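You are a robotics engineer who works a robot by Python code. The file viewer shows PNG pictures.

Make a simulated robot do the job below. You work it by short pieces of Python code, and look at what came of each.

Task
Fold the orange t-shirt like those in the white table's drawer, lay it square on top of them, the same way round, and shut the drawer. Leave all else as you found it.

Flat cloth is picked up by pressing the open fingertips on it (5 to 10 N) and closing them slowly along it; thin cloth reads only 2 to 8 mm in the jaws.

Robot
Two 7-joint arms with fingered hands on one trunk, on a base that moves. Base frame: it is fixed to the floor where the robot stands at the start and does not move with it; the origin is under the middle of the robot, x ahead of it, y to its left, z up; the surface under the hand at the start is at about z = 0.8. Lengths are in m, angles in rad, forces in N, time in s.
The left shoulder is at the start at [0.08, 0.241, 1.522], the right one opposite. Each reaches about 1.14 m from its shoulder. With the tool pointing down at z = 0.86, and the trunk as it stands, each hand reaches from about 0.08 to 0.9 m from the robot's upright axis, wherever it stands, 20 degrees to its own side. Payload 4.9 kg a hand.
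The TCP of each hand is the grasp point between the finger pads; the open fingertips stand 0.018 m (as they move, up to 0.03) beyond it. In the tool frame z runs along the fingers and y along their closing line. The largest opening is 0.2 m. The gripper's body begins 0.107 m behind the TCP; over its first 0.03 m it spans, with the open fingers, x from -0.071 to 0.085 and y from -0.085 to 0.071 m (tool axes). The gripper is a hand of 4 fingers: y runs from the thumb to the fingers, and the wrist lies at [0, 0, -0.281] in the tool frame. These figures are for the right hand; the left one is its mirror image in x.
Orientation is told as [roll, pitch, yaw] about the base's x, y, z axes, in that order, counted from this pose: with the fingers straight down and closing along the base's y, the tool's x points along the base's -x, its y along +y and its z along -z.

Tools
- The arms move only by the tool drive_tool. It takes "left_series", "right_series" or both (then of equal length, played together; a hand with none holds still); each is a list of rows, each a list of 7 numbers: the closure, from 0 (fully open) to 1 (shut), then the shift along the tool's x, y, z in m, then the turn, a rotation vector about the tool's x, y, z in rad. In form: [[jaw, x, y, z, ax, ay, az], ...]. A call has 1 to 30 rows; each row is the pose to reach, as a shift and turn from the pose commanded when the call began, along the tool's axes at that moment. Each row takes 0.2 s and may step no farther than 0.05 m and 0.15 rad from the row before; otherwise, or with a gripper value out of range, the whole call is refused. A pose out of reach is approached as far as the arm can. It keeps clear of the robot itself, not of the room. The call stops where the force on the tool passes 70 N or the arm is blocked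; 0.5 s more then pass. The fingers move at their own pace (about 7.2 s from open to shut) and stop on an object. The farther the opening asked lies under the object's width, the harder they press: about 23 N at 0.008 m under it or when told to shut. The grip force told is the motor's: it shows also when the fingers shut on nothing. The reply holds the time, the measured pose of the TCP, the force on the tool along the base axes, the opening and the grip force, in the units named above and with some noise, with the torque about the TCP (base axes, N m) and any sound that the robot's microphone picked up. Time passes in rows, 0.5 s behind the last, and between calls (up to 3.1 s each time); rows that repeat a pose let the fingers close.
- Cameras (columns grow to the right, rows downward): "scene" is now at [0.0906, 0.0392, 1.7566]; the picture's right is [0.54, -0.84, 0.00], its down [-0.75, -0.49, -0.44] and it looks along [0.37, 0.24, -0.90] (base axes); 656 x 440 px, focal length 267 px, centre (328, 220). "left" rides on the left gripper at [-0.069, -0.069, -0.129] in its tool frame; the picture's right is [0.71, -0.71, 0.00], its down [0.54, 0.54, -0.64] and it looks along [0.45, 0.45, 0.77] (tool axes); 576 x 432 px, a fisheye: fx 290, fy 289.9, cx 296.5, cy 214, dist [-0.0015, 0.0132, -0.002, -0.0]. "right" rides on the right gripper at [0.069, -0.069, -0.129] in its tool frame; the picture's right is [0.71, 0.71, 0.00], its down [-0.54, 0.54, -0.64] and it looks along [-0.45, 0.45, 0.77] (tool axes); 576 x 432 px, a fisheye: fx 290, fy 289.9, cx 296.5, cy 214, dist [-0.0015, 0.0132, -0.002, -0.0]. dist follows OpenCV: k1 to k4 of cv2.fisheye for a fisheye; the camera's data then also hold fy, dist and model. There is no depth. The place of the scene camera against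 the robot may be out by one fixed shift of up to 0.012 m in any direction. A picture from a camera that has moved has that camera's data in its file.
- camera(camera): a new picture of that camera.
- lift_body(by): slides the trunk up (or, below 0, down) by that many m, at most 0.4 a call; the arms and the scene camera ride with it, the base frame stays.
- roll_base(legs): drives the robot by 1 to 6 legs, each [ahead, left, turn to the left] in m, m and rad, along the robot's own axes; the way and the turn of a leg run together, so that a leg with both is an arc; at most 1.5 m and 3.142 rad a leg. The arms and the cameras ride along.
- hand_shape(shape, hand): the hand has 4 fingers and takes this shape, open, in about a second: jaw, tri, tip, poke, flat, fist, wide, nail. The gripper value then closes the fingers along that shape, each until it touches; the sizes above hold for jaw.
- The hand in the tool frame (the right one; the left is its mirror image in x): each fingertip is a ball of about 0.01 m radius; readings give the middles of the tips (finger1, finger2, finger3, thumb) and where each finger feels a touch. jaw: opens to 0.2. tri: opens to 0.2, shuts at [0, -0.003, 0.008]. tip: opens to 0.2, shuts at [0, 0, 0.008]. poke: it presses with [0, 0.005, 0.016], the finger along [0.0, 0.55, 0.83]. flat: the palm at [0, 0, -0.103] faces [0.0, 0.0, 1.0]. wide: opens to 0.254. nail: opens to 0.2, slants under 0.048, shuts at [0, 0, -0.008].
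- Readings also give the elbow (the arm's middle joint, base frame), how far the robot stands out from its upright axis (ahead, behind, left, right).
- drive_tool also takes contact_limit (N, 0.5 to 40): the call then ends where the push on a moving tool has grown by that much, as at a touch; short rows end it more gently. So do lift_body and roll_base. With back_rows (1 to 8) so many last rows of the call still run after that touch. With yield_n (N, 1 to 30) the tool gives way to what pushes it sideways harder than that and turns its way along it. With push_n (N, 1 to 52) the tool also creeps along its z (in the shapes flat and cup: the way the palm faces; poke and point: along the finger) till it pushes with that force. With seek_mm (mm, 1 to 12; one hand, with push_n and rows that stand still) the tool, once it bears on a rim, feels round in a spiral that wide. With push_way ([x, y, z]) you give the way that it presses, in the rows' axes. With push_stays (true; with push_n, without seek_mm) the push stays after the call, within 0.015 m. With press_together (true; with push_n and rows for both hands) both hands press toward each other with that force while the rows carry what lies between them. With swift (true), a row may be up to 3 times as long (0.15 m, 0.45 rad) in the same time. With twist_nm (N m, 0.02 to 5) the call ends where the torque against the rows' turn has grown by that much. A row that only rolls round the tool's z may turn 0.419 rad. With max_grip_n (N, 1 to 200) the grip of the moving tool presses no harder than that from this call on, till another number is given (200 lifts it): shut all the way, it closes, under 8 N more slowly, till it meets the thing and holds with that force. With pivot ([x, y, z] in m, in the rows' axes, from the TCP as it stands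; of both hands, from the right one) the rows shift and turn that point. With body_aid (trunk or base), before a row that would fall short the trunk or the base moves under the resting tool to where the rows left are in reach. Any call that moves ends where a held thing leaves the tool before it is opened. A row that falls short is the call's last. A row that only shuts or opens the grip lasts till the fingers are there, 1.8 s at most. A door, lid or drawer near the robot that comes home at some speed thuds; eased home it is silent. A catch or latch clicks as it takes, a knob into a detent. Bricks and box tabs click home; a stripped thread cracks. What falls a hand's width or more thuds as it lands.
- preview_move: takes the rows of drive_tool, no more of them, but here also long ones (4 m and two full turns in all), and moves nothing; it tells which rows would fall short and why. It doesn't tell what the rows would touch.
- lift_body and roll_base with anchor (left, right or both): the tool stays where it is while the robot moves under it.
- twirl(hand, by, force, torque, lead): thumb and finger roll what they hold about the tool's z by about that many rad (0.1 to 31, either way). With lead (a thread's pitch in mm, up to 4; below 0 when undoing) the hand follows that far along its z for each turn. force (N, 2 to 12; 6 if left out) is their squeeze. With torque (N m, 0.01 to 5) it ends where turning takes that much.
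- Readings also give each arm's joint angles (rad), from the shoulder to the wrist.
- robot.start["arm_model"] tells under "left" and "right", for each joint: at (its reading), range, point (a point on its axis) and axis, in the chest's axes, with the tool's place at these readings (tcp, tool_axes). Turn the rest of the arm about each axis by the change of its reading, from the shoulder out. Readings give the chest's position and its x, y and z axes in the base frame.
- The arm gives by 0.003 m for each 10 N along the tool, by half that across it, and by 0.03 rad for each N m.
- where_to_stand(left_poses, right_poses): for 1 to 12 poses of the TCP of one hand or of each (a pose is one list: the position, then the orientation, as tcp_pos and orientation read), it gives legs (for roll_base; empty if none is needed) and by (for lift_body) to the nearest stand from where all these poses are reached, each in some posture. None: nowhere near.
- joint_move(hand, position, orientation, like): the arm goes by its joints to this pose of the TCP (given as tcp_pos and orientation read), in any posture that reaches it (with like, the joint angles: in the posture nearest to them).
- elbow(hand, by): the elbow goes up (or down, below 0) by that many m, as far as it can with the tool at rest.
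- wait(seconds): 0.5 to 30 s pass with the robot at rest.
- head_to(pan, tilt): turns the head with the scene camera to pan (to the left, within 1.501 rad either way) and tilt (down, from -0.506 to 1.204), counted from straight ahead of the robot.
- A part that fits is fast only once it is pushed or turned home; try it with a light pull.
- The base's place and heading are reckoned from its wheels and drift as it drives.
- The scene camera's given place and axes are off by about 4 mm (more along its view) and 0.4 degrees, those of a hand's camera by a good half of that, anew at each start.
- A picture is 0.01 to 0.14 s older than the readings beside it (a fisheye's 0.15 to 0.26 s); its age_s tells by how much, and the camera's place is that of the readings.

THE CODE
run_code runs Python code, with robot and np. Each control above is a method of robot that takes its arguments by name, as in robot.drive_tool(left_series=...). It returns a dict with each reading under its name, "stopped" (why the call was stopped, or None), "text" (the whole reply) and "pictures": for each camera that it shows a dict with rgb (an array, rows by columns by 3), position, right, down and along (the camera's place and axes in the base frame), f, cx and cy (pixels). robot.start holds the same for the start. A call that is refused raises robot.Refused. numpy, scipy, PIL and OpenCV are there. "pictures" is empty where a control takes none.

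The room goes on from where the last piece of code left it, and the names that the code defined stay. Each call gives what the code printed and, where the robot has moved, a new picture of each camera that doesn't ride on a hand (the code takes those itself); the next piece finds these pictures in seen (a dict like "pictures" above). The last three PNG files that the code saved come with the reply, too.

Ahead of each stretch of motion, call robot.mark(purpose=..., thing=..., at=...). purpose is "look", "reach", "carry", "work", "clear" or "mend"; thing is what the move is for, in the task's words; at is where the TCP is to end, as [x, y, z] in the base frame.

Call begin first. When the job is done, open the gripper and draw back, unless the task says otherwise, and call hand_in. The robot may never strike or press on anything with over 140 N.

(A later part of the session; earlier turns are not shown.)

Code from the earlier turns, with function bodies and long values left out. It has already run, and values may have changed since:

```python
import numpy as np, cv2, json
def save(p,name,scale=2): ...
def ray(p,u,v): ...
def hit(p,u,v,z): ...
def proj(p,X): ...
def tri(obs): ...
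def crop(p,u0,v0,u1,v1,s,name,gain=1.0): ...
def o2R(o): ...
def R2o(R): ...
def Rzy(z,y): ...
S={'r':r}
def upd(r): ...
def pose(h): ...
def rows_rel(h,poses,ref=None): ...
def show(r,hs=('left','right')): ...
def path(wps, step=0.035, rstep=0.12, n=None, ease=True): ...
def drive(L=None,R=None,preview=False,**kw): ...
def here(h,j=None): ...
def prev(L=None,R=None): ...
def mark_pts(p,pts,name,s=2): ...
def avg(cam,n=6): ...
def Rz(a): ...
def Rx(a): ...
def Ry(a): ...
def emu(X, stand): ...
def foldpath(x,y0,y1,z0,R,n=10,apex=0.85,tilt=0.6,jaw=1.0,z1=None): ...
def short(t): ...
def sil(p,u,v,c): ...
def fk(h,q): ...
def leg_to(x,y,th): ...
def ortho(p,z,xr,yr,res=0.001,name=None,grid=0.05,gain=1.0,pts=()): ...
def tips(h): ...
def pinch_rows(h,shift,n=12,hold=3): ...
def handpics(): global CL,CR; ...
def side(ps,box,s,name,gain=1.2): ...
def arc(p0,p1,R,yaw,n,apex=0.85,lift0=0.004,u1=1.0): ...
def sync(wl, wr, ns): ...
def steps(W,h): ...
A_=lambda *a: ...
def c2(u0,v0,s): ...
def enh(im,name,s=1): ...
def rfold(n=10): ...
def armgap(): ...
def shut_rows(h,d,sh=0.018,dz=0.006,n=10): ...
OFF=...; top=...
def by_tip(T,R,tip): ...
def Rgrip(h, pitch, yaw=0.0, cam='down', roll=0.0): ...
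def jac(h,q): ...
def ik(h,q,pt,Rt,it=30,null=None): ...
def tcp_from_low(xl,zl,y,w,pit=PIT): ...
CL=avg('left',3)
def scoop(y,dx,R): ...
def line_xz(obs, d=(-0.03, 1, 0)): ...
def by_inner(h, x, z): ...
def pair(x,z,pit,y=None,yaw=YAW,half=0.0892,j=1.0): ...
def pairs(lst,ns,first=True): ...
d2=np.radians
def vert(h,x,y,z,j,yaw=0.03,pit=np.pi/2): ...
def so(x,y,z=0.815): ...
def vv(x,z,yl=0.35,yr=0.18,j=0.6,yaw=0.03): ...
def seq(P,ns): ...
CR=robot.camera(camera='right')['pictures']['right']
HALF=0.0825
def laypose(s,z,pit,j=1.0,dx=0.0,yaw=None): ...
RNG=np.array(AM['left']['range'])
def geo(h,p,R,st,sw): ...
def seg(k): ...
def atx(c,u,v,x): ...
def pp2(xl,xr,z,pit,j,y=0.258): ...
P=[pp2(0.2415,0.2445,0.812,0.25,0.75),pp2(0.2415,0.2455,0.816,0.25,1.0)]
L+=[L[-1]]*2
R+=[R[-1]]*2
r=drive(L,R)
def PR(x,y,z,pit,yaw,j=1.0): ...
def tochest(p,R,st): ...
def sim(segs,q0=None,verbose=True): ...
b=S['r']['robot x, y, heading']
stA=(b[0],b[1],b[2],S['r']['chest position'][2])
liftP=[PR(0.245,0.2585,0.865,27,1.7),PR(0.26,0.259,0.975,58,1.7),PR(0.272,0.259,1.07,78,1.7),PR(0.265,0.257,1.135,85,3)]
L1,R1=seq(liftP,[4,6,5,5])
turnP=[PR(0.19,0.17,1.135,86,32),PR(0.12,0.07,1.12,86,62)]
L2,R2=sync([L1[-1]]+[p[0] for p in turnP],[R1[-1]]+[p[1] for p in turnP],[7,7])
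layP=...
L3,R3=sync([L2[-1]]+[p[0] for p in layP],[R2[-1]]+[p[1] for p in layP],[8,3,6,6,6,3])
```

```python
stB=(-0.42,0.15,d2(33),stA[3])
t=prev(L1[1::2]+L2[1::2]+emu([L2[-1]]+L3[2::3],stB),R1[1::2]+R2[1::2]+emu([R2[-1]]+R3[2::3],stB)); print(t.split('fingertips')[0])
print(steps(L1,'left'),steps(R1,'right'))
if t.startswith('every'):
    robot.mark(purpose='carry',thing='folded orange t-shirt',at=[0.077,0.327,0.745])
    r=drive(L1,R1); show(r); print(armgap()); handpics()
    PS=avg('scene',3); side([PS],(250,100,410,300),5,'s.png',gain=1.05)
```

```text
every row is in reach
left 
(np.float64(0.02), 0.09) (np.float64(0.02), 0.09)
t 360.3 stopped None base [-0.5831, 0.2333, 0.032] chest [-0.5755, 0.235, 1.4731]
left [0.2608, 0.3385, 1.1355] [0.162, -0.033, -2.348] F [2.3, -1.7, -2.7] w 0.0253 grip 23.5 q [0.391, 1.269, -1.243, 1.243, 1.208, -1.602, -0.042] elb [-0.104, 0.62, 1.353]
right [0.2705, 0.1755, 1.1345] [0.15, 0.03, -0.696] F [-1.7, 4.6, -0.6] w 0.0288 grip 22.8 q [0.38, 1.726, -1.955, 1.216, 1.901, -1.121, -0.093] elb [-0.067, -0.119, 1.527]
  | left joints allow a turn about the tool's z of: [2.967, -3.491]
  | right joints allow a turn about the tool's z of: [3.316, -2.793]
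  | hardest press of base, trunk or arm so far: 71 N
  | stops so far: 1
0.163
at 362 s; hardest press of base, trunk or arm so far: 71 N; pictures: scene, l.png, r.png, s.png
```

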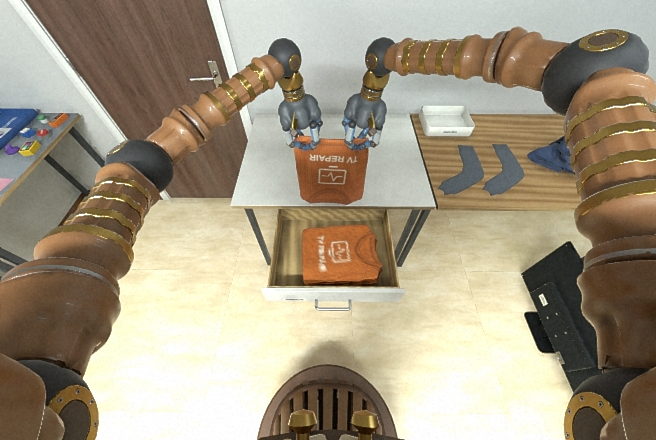

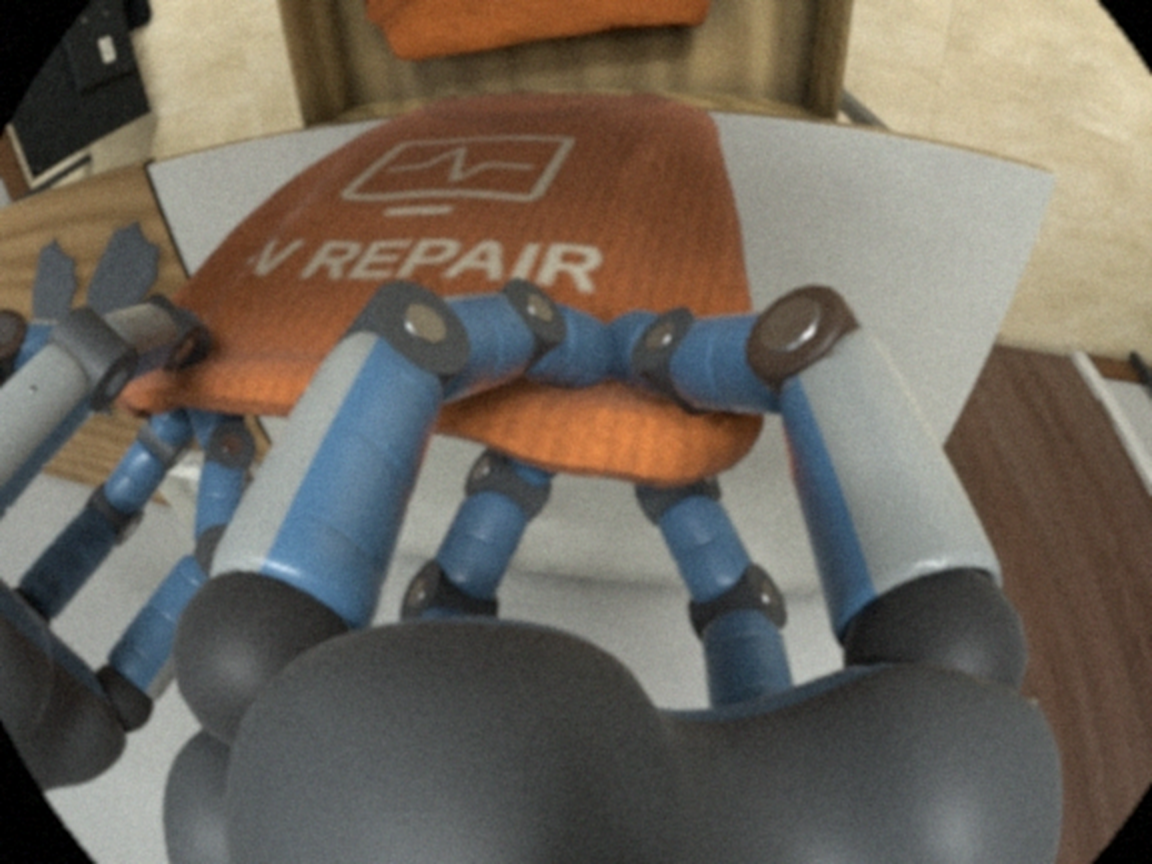

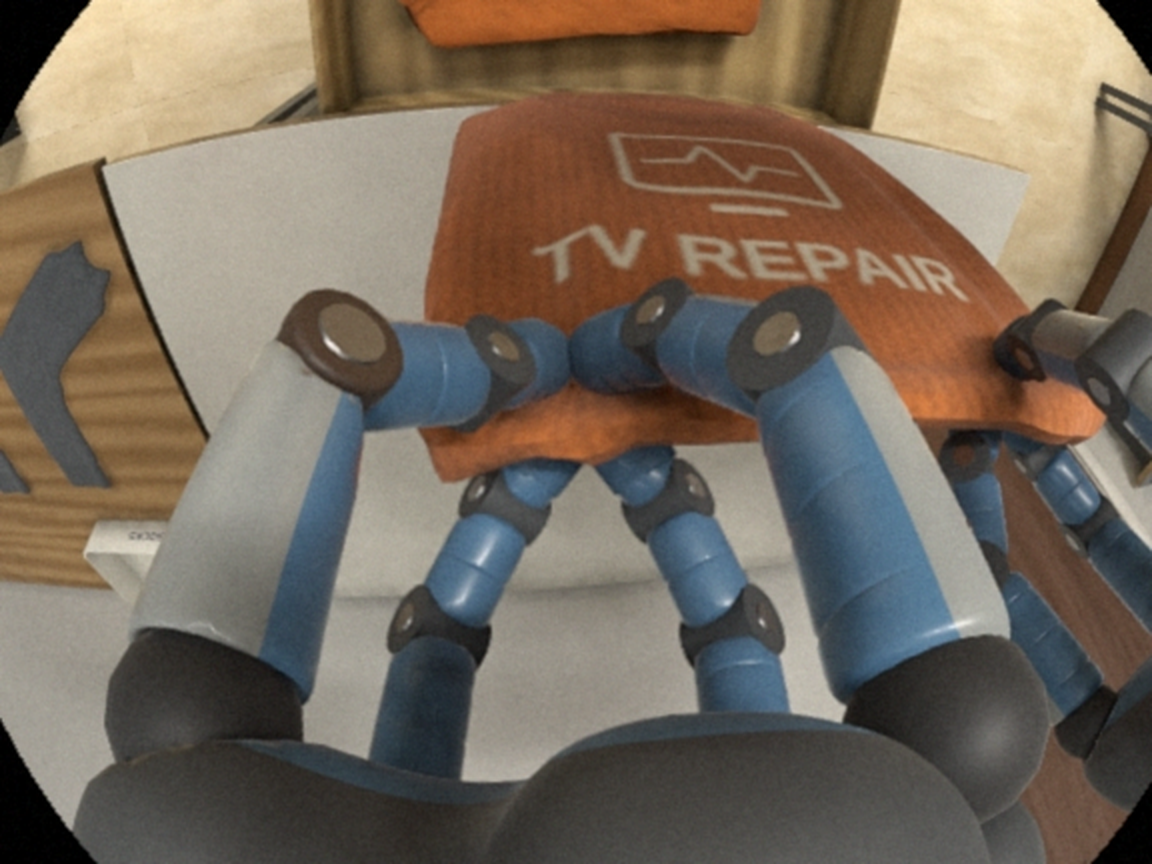

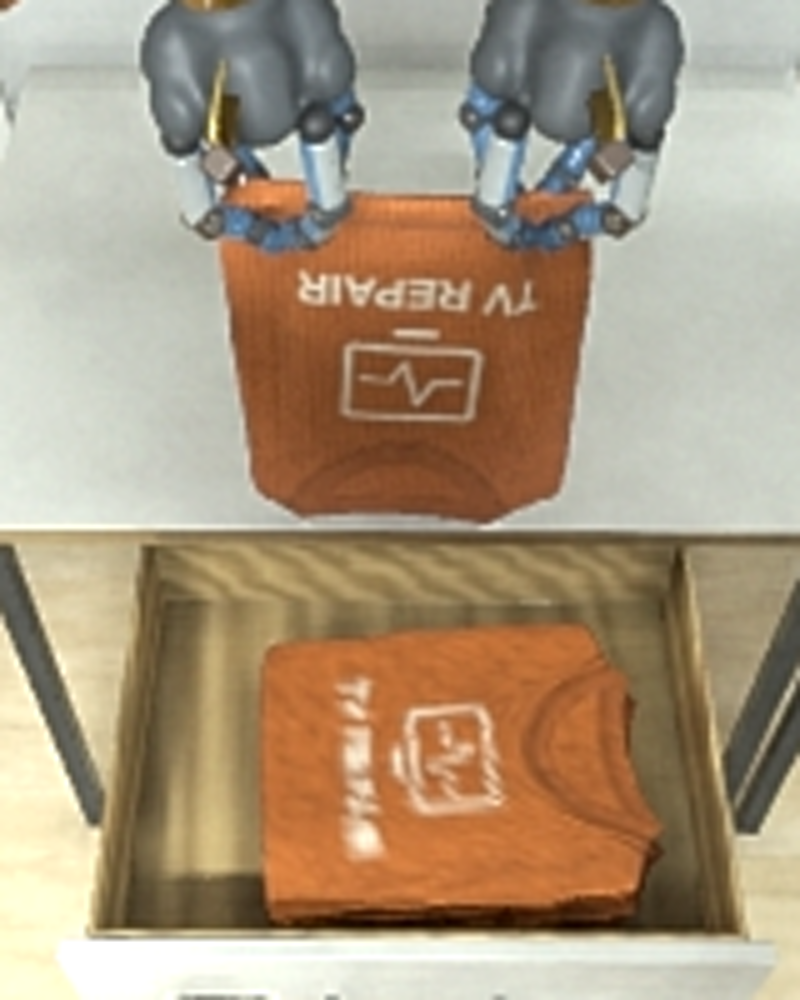

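```python
PH=PS; PH['position']=PH['position']+OFF
for u,v in ((305,520),(487,523),(252,490),(567,492),(410,515)):
    print(atx(PH,(250+u/5)*2,(100+v/5)*2,0.255),atx(PH,(250+u/5)*2,(100+v/5)*2,0.27))
L2,R2=seq(turnP,[8,8])
print(steps(L2,'left'),steps(R2,'right'))
r=drive(L2,R2); show(r); print(armgap())
if not r['stopped']:
    r=upd(robot.roll_base(legs=[leg_to(*stB[:3])],anchor='both')); show(r); print(armgap())
handpics()
```

```text
[0.255  0.3412 0.8263] [0.27   0.3432 0.8075]
[0.255  0.1858 0.8282] [0.27   0.1845 0.8094]
[0.255  0.3834 0.8646] [0.27   0.3862 0.8466]
[0.255  0.1225 0.8717] [0.27   0.1199 0.8538]
[0.255  0.2515 0.8366] [0.27   0.2516 0.8179]
(np.float64(0.027), 0.065) (np.float64(0.014), 0.065)
t 365.3 stopped None base [-0.5831, 0.2333, 0.032] chest [-0.5767, 0.2327, 1.472]
left [0.048, 0.1079, 1.12] [0.154, -0.042, -1.321] F [5.0, -0.6, -1.3] w 0.025 grip 23.2 q [0.129, 1.187, -1.351, 1.695, 1.038, -1.794, 1.658] elb [-0.094, 0.506, 1.313]
right [0.1921, 0.0293, 1.1198] [0.143, 0.038, 0.342] F [-0.9, 5.1, 4.0] w 0.0288 grip 22.9 q [0.674, 1.688, -1.88, 1.414, 1.89, -1.267, -1.225] elb [-0.116, -0.238, 1.512]
  | left joints allow a turn about the tool's z of: [4.712, -1.396]
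  | right joints allow a turn about the tool's z of: [4.538, -1.745]
  | hardest press of base, trunk or arm so far: 71 N
  | stops so far: 1
0.164
t 370.6 stopped None base [-0.4248, 0.1532, 0.606] chest [-0.4194, 0.1519, 1.4722]
left [0.0447, 0.1225, 1.1199] [0.148, -0.045, -1.29] F [4.3, 1.5, -2.1] w 0.025 grip 23.2 q [-0.213, 1.171, -1.415, 1.902, 1.07, -1.808, 1.677] elb [-0.098, 0.517, 1.305]
right [0.1919, 0.0487, 1.1201] [0.141, 0.038, 0.368] F [-3.2, 2.7, 1.7] w 0.0288 grip 23.7 q [1.52, 1.906, -1.97, 2.271, 1.721, -0.97, -0.726] elb [0.067, -0.316, 1.604]
  | hardest press of base, trunk or arm so far: 71 N
  | stops so far: 1
0.165
at 371 s; hardest press of base, trunk or arm so far: 71 N; pictures: scene, l.png, r.png
```

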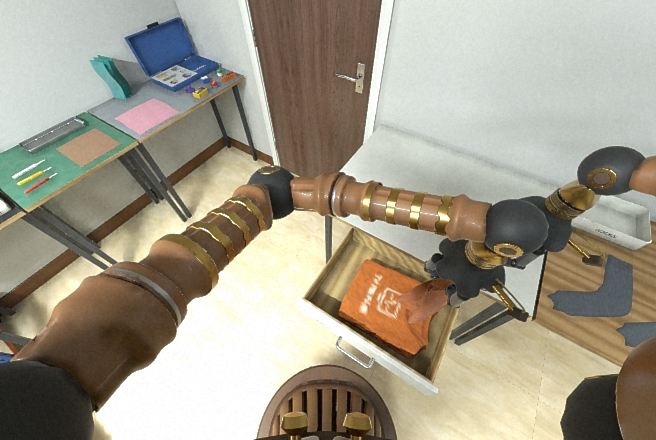

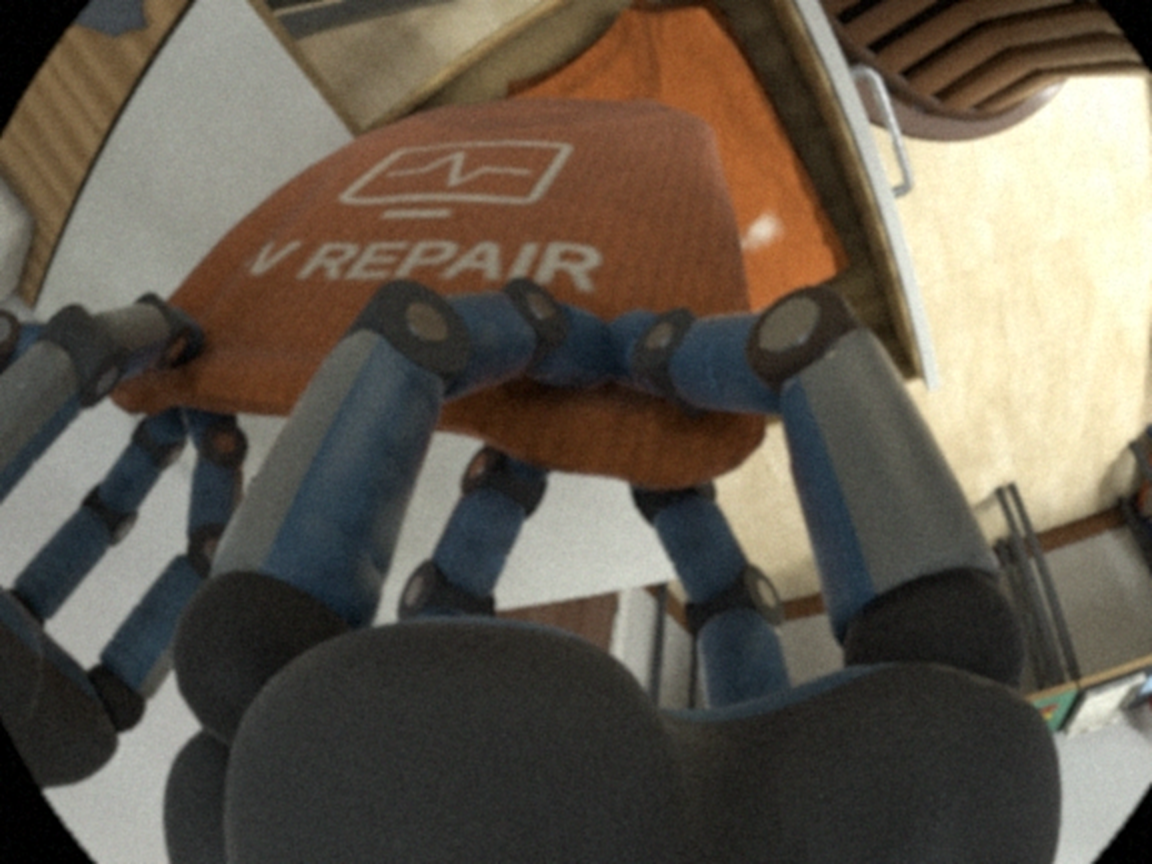

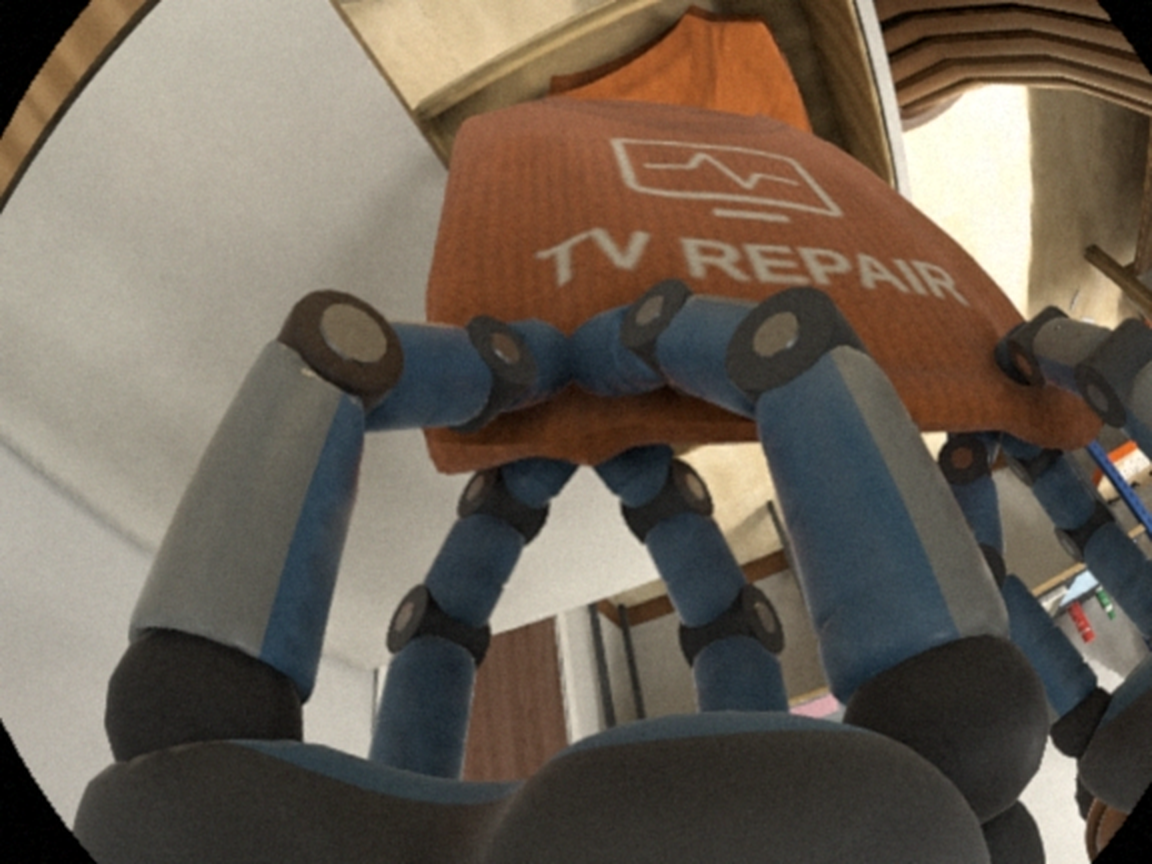

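```python
OFF0=A_(0.008,0.008,0); OFF=Rz(S['r']['robot x, y, heading'][2]-0.03)@OFF0
top('o.png',z=0.71,xr=(-0.25,0.4),yr=(-0.1,0.6),res=0.0007); PF=PS
print('R near tip',hit(CR,692/2,11/2,0.71),'near shoulder',hit(CR,763/2,22/2,0.71),'far tip',hit(CR,552/2,78/2,0.70))
print('L near shoulder',hit(CL,703/2,7/2,0.71),'near fold',hit(CL,838/2,273/2,0.71))
ortho(CL,0.71,(-0.25,0.4),(-0.1,0.6),res=0.0007,name='o2.png',gain=1.3)
ortho(CR,0.71,(-0.25,0.4),(-0.1,0.6),res=0.0007,name='o0.png',gain=1.3)
```

```text
R near tip [0.0326639 0.0305104 0.71     ] near shoulder [-0.02727278  0.06160533  0.71      ] far tip [0.17075797 0.04094515 0.7       ]
L near shoulder [-0.02942903  0.064559    0.71      ] near fold [-0.05181365  0.35694449  0.71      ]
at 371 s; hardest press of base, trunk or arm so far: 71 N; pictures: o.png, o2.png, o0.png
```

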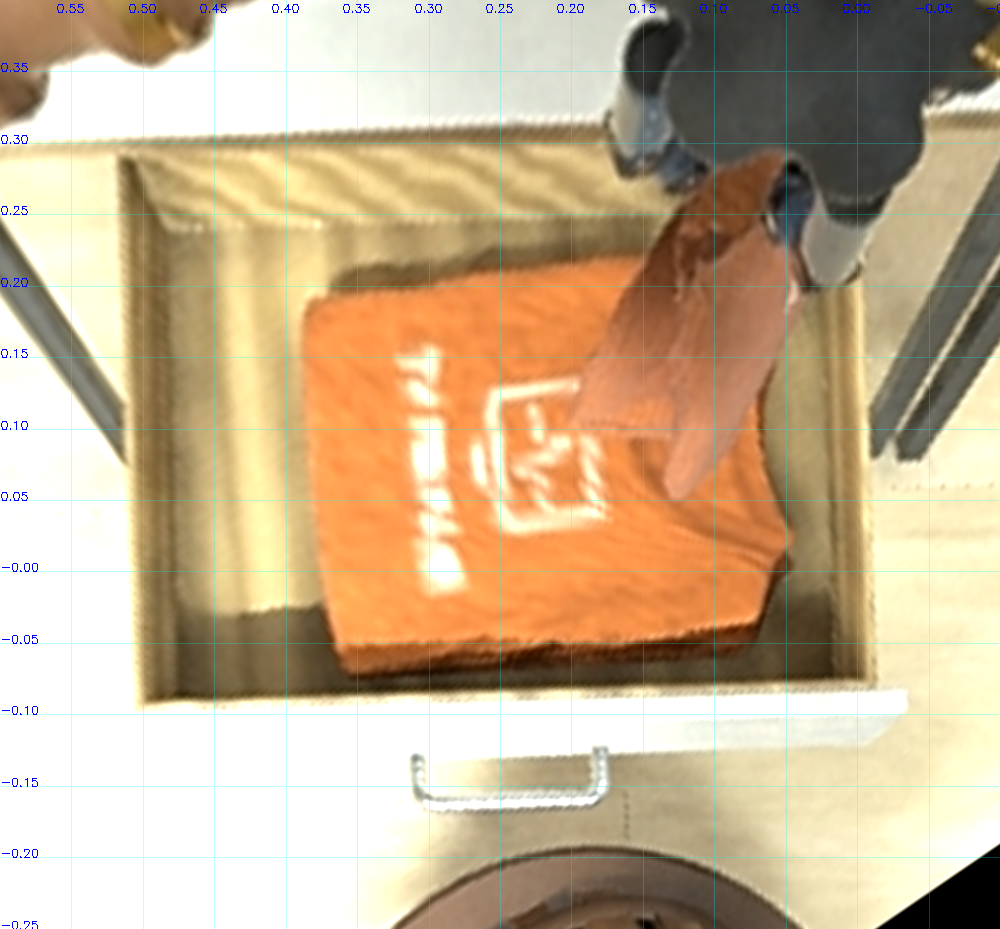

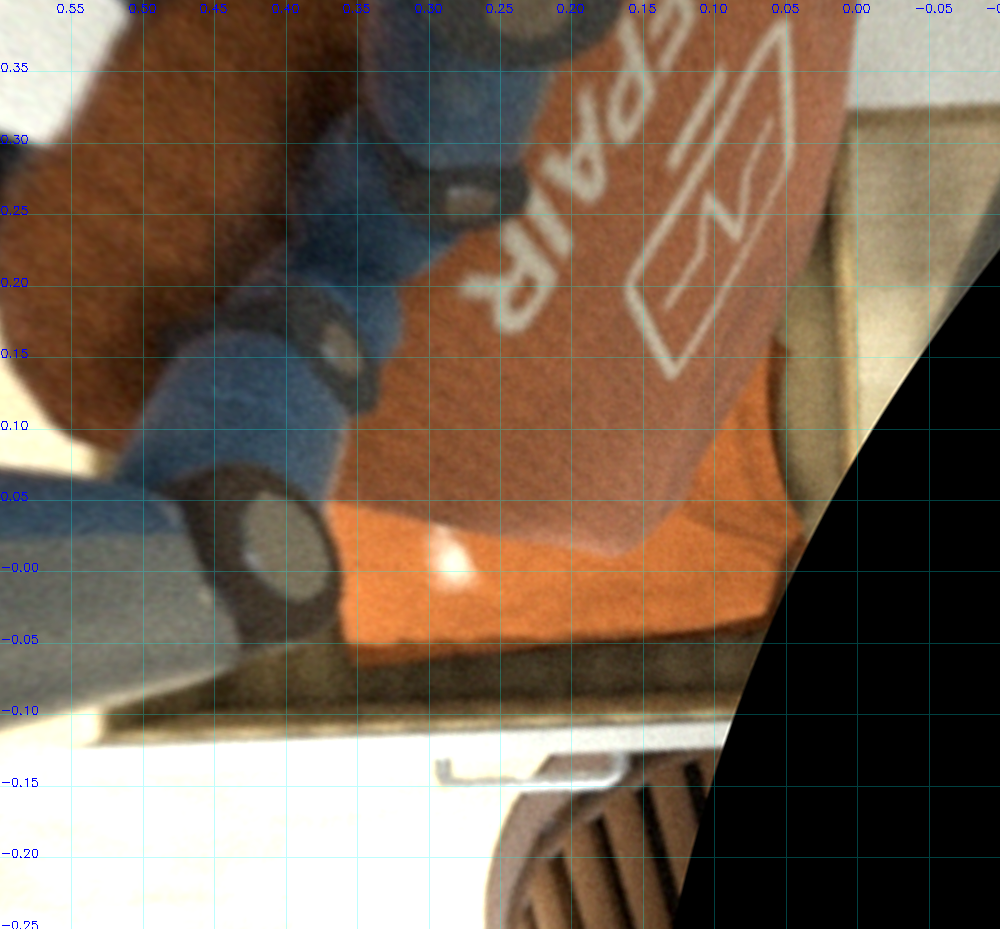

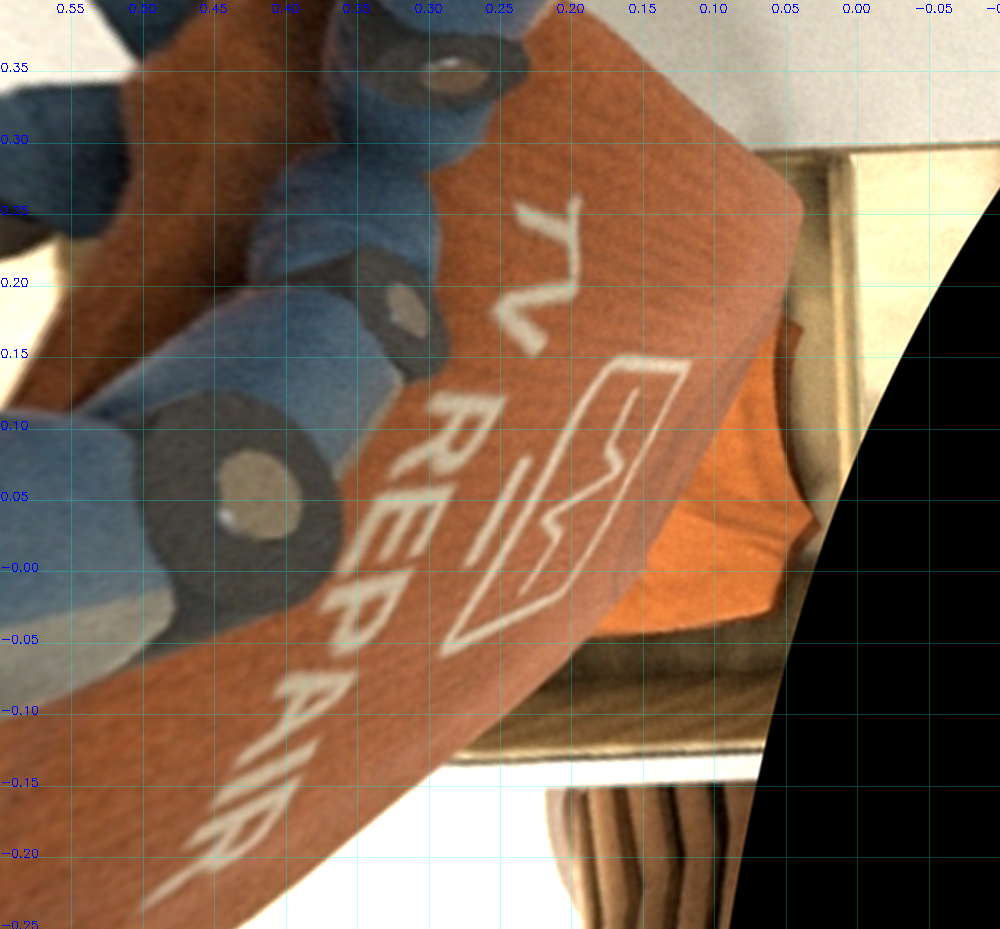

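```python
OFF=A_(0.010,0.003,0)
PS=avg('scene',6); PS['position']=PS['position']+OFF
side([PS],(370,250,490,370),8,'s.png',gain=1.0)
c=(pose('left')[0]+pose('right')[0])/2; a=(pose('left')[0]-pose('right')[0]); print(c,np.linalg.norm(a),np.degrees(np.arctan2(-a[0],a[1]))); a/=np.linalg.norm(a)
for nm,X in (('near shoulder',c+a*0.128-[0,0,0.275]),('far shoulder',c-a*0.132-[0,0,0.275]),('near tip',c+a*0.085-[0,0,0.31]),('far tip',c-a*0.072-[0,0,0.31])):
    print(nm,np.round((proj(PS,X)-[370,250])*8), np.round(proj(CL,X)*2),np.round(proj(CR,X)*2))
```

```text
[0.1183 0.0856 1.12  ] 0.1646642644899008 63.37270465456449
near shoulder [288. 582.] [715. 138.] [822. 152.]
far shoulder [771. 276.] [363. 150.] [469. 137.]
near tip [351. 552.] [654. 124.] [755. 133.]
far tip [636. 371.] [450. 130.] [554. 123.]
at 371 s; hardest press of base, trunk or arm so far: 71 N; pictures: s.png
```

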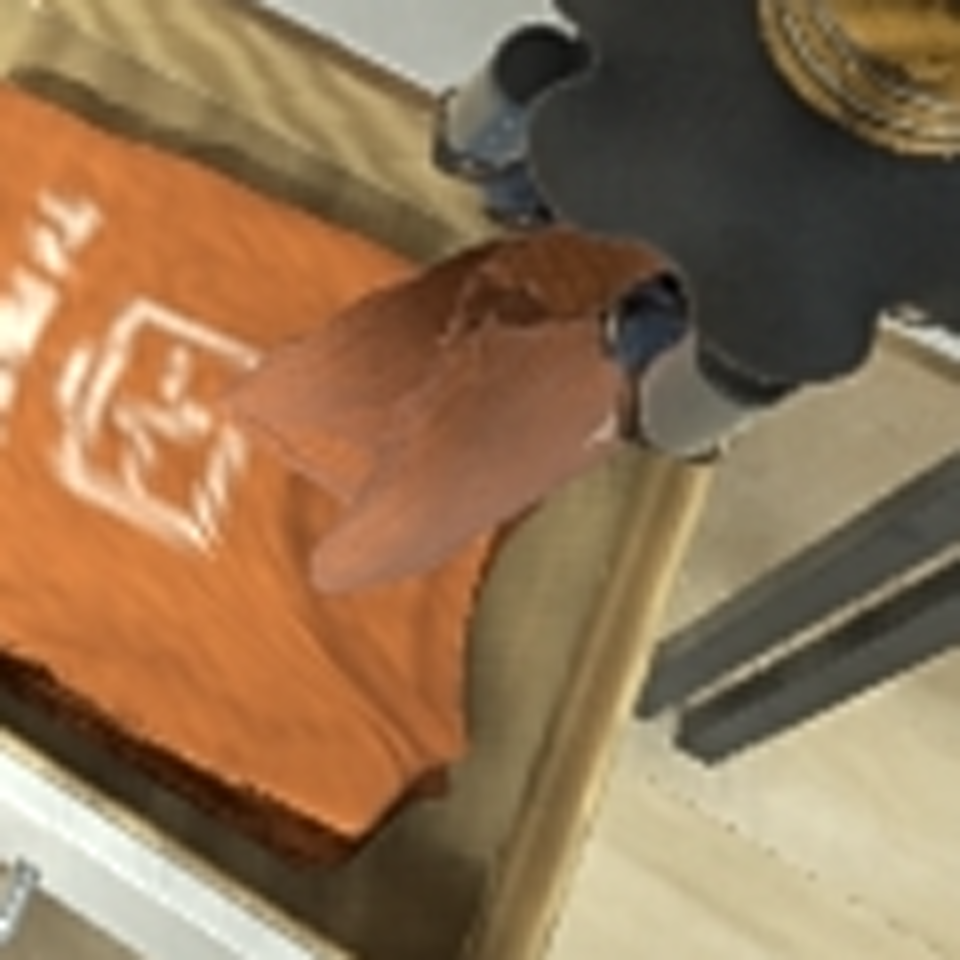

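```python
nrm=A_(a[1],-a[0],0)
for nm,u,v in (('hem near corner',220,410),('flap end',360,500),('near shoulder',320,588),('kink',450,330),('top',520,232)):
    for z in (0.83,0.85,0.87,1.0):
        X=hit(PS,370+u/8,250+v/8,z); print(nm,z,np.round(X,3),'along',round((X-c)@a,3),'off',round((X-c)@nrm,3))
print(PS['position'])
```

```text
hem near corner 0.83 [0.057 0.195 0.83 ] along 0.104 off 0.07
hem near corner 0.85 [0.049 0.195 0.85 ] along 0.112 off 0.067
hem near corner 0.87 [0.04  0.196 0.87 ] along 0.12 off 0.064
hem near corner 1.0 [-0.015  0.199  1.   ] along 0.17 off 0.042
flap end 0.83 [0.056 0.131 0.83 ] along 0.077 off 0.013
flap end 0.85 [0.047 0.133 0.85 ] along 0.085 off 0.011
flap end 0.87 [0.039 0.135 0.87 ] along 0.093 off 0.009
flap end 1.0 [-0.016  0.148  1.   ] along 0.148 off -0.005
near shoulder 0.83 [0.014 0.13  0.83 ] along 0.113 off -0.007
near shoulder 0.85 [0.007 0.132 0.85 ] along 0.121 off -0.008
near shoulder 0.87 [-0.001  0.134  0.87 ] along 0.128 off -0.01
near shoulder 1.0 [-0.049  0.147  1.   ] along 0.177 off -0.02
kink 0.83 [0.144 0.129 0.83 ] along -0.003 off 0.05
kink 0.85 [0.134 0.131 0.85 ] along 0.007 off 0.047
kink 0.87 [0.123 0.133 0.87 ] along 0.017 off 0.045
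kink 1.0 [0.056 0.146 1.   ] along 0.083 off 0.026
top 0.83 [0.204 0.121 0.83 ] along -0.06 off 0.07
top 0.85 [0.192 0.123 0.85 ] along -0.049 off 0.066
top 0.87 [0.18  0.125 0.87 ] along -0.037 off 0.063
top 1.0 [0.104 0.139 1.   ] along 0.037 off 0.042
[-0.3172  0.2172  1.7185]
at 371 s; hardest press of base, trunk or arm so far: 71 N; pictures: none, as the robot has not moved
```

```python
LAYYAW=d2(95.6); E=A_(np.cos(LAYYAW),np.sin(LAYYAW),0); FE=A_(0.075,0.369,0); HALF=0.082
b=S['r']['robot x, y, heading']; stB=(b[0],b[1],b[2],S['r']['chest position'][2])
Pa=[laypose(-0.42,1.105,84,dx=-0.012,yaw=d2(85)),laypose(-0.478,1.062,82,dx=-0.02),laypose(-0.470,1.022,83,dx=-0.02),laypose(-0.36,0.985,90,dx=-0.012),laypose(-0.26,0.92,102,dx=-0.004)]
La,Ra=seq(Pa,[7,6,4,7,7])
Pb=[laypose(-0.16,0.84,114),laypose(-0.085,0.778,122),laypose(-0.04,0.752,126)]
Lb,Rb=sync([La[-1]]+[p[0] for p in Pb],[Ra[-1]]+[p[1] for p in Pb],[8,6,6])
print(steps(La,'left'),steps(Ra,'right'))
log,_=sim([(La[:17],Ra[:17],stB),(La[17:],Ra[17:],stB),(Lb,Rb,stB)])
print(' min gap',log[:,0].min().round(3),log[:,0].argmin(),'L',log[log[:,1].argmin(),1:3].round(2),log[:,1].argmin(),'R',log[log[:,3].argmin(),3:5].round(2),log[:,3].argmin())
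print(prev(La+Lb,Ra+Rb))
```

```text
(np.float64(0.032), 0.053) (np.float64(0.023), 0.053)
  end [-0.84  1.13 -1.35  1.27  0.94 -1.75  2.26] [ 1.74  1.75 -2.14  2.13  1.62 -1.   -1.61] [0.19 0.26 6.   0.13 1.  ]
  end [-0.04  0.83 -1.63  1.82  0.75 -1.46  2.1 ] [ 1.05  1.52 -2.22  1.98  1.36 -1.22 -0.88] [0.23 0.55 6.   0.34 3.  ]
  end [ 0.72  0.77 -2.06  1.58  1.24 -0.77  1.21] [ 0.17  1.1  -2.13  0.89  1.53 -1.5  -0.96] [0.23 0.51 3.   0.43 3.  ]
 min gap 0.185 12 L [0.15 6.  ] 6 R [0.08 1.  ] 11
every row is in reach
left fingertips at the last pose, as now bent (base frame): [[0.002, 0.312, 0.758], [0.009, 0.33, 0.745], [-0.01, 0.33, 0.74], [-0.012, 0.309, 0.752]]
right fingertips at the last pose, as now bent (base frame): [[0.155, 0.325, 0.758], [0.151, 0.343, 0.746], [0.165, 0.345, 0.743], [0.172, 0.327, 0.754]]
at 371 s; hardest press of base, trunk or arm so far: 71 N; pictures: scene
```

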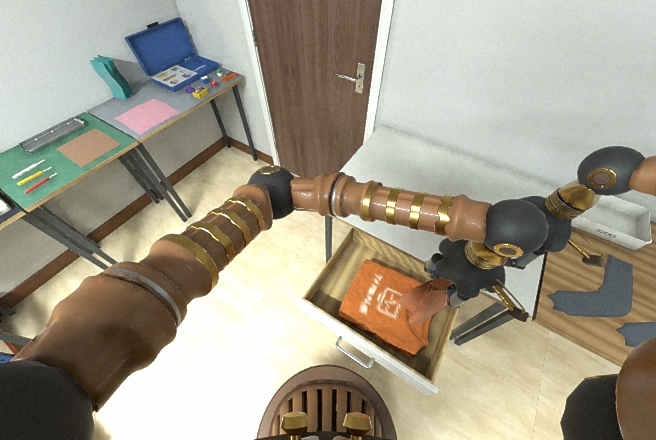

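```python
La,Ra=seq(Pa,[7,6,3,7,7])
r=drive(La,Ra); show(r); print(armgap())
handpics()
PS=avg('scene',4); PS['position']=PS['position']+OFF
side([PS],(300,220,500,400),5.5,'s.png',gain=1.0)
```

```text
t 377.8 stopped None base [-0.4248, 0.1532, 0.606] chest [-0.4193, 0.1532, 1.4723]
left [0.0149, 0.1016, 0.9194] [-0.042, -0.251, -0.705] F [3.7, 3.7, -1.0] w 0.0245 grip 23.2 q [-0.054, 0.929, -1.712, 1.831, 0.803, -1.384, 2.182] elb [-0.173, 0.547, 1.2]
right [0.1776, 0.1175, 0.9195] [-0.051, 0.237, 0.892] F [-5.3, 0.3, 3.8] w 0.0285 grip 22.9 q [1.063, 1.52, -2.217, 1.99, 1.349, -1.225, -0.874] elb [0.191, -0.168, 1.425]
  | left joints allow a turn about the tool's z of: [5.934, -1.396]
  | right joints allow a turn about the tool's z of: [4.189, -2.094]
  | hardest press of base, trunk or arm so far: 71 N
  | stops so far: 1
0.163
at 379 s; hardest press of base, trunk or arm so far: 71 N; pictures: scene, l.png, r.png, s.png
```

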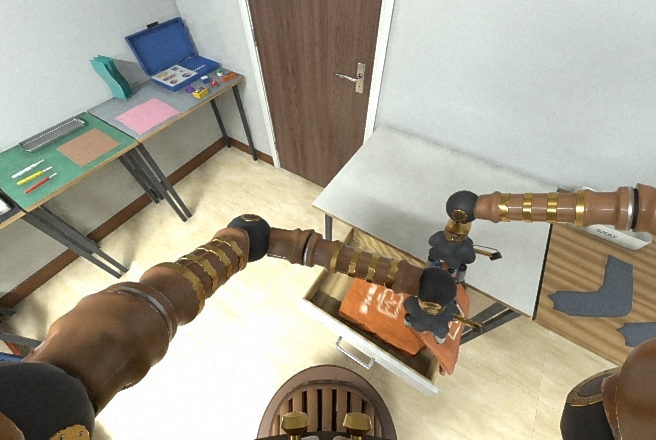

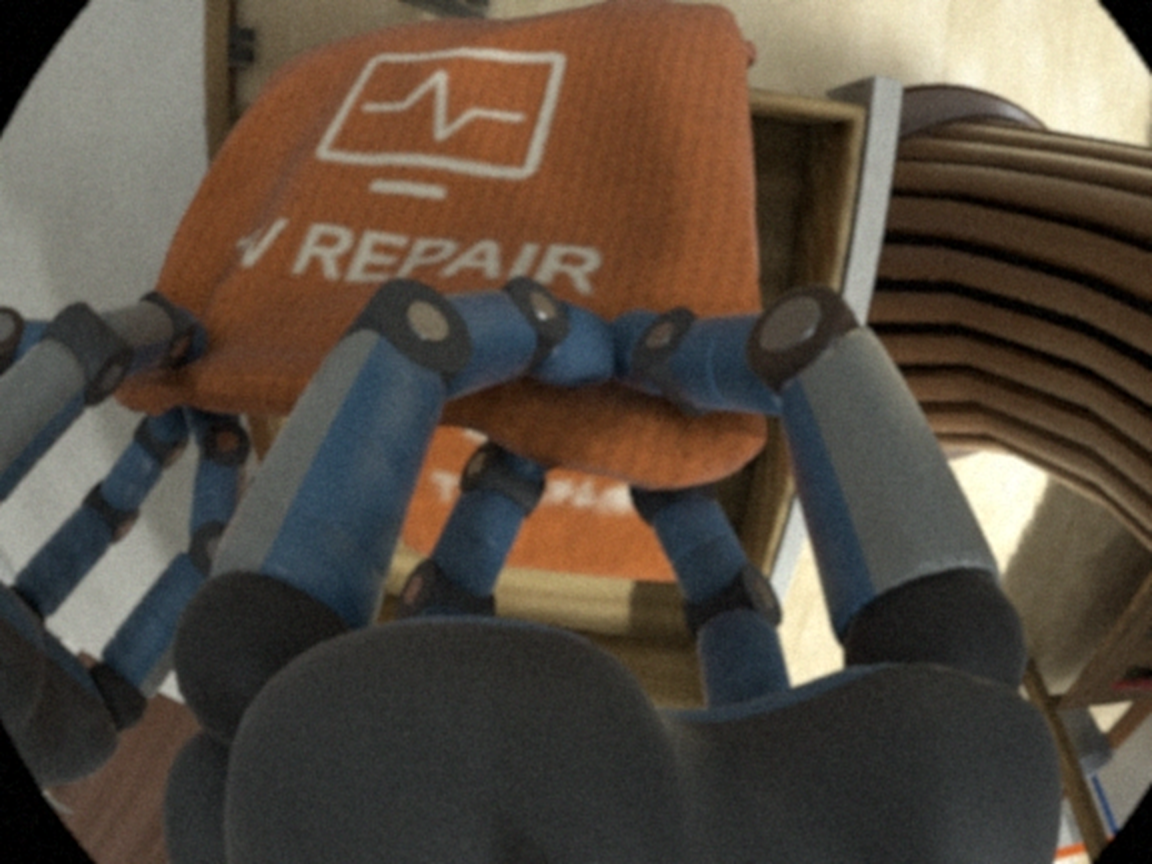

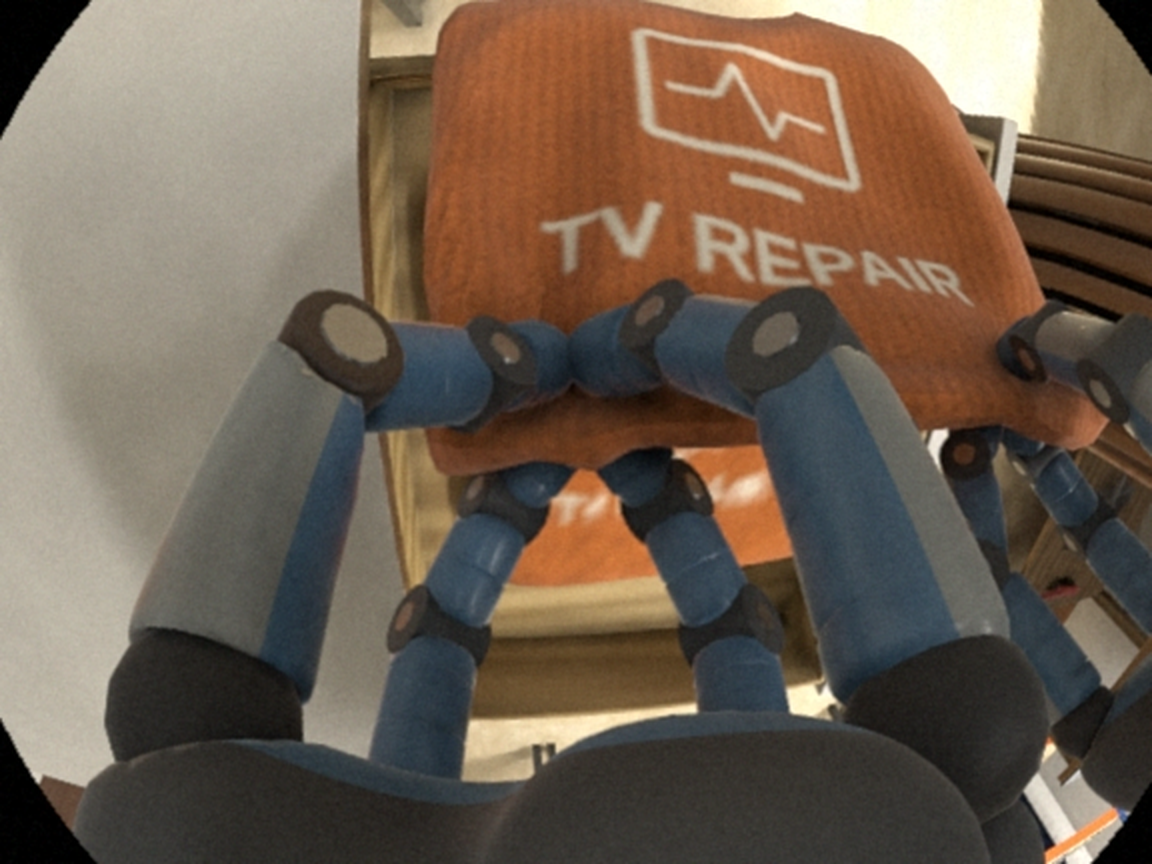

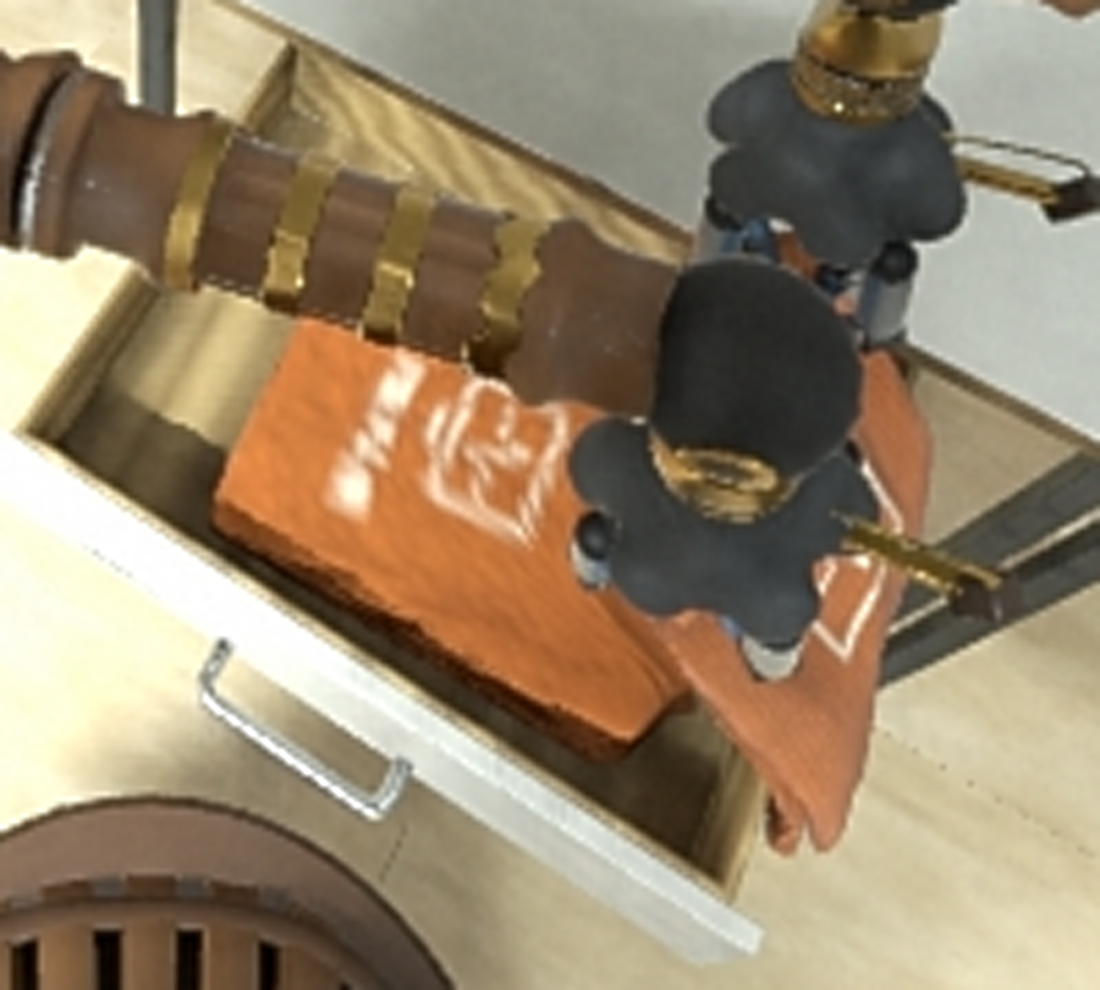

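```python
Pb=[laypose(-0.165,0.842,114),laypose(-0.095,0.785,122),laypose(-0.052,0.76,126)]
Lb,Rb=seq(Pb,[8,7,7])
print(steps(Lb,'left'),steps(Rb,'right'))
r=drive(Lb,Rb); show(r); print(armgap())
handpics()
top('o.png',z=0.73,xr=(-0.25,0.4),yr=(-0.1,0.6),res=0.0007)
```

```text
(np.float64(0.02), 0.026) (np.float64(0.02), 0.027)
t 383.5 stopped None base [-0.4248, 0.1532, 0.606] chest [-0.4206, 0.157, 1.4725]
left [-0.0023, 0.3107, 0.7597] [-0.38, -0.538, -0.571] F [4.0, 1.9, -1.3] w 0.0243 grip 23.1 q [0.642, 0.862, -2.114, 1.609, 1.258, -0.668, 1.318] elb [-0.36, 0.694, 1.165]
right [0.1605, 0.3257, 0.7592] [-0.394, 0.529, 0.768] F [-4.1, 2.5, 5.3] w 0.027 grip 23.1 q [0.215, 1.119, -2.142, 0.976, 1.501, -1.511, -0.922] elb [0.126, 0.181, 1.257]
  | left joints allow a turn about the tool's z of: [4.363, -2.094]
  | right joints allow a turn about the tool's z of: [3.84, -1.92]
  | hardest press of base, trunk or arm so far: 71 N
  | stops so far: 1
0.164
at 384 s; hardest press of base, trunk or arm so far: 71 N; pictures: scene, l.png, r.png, o.png
```

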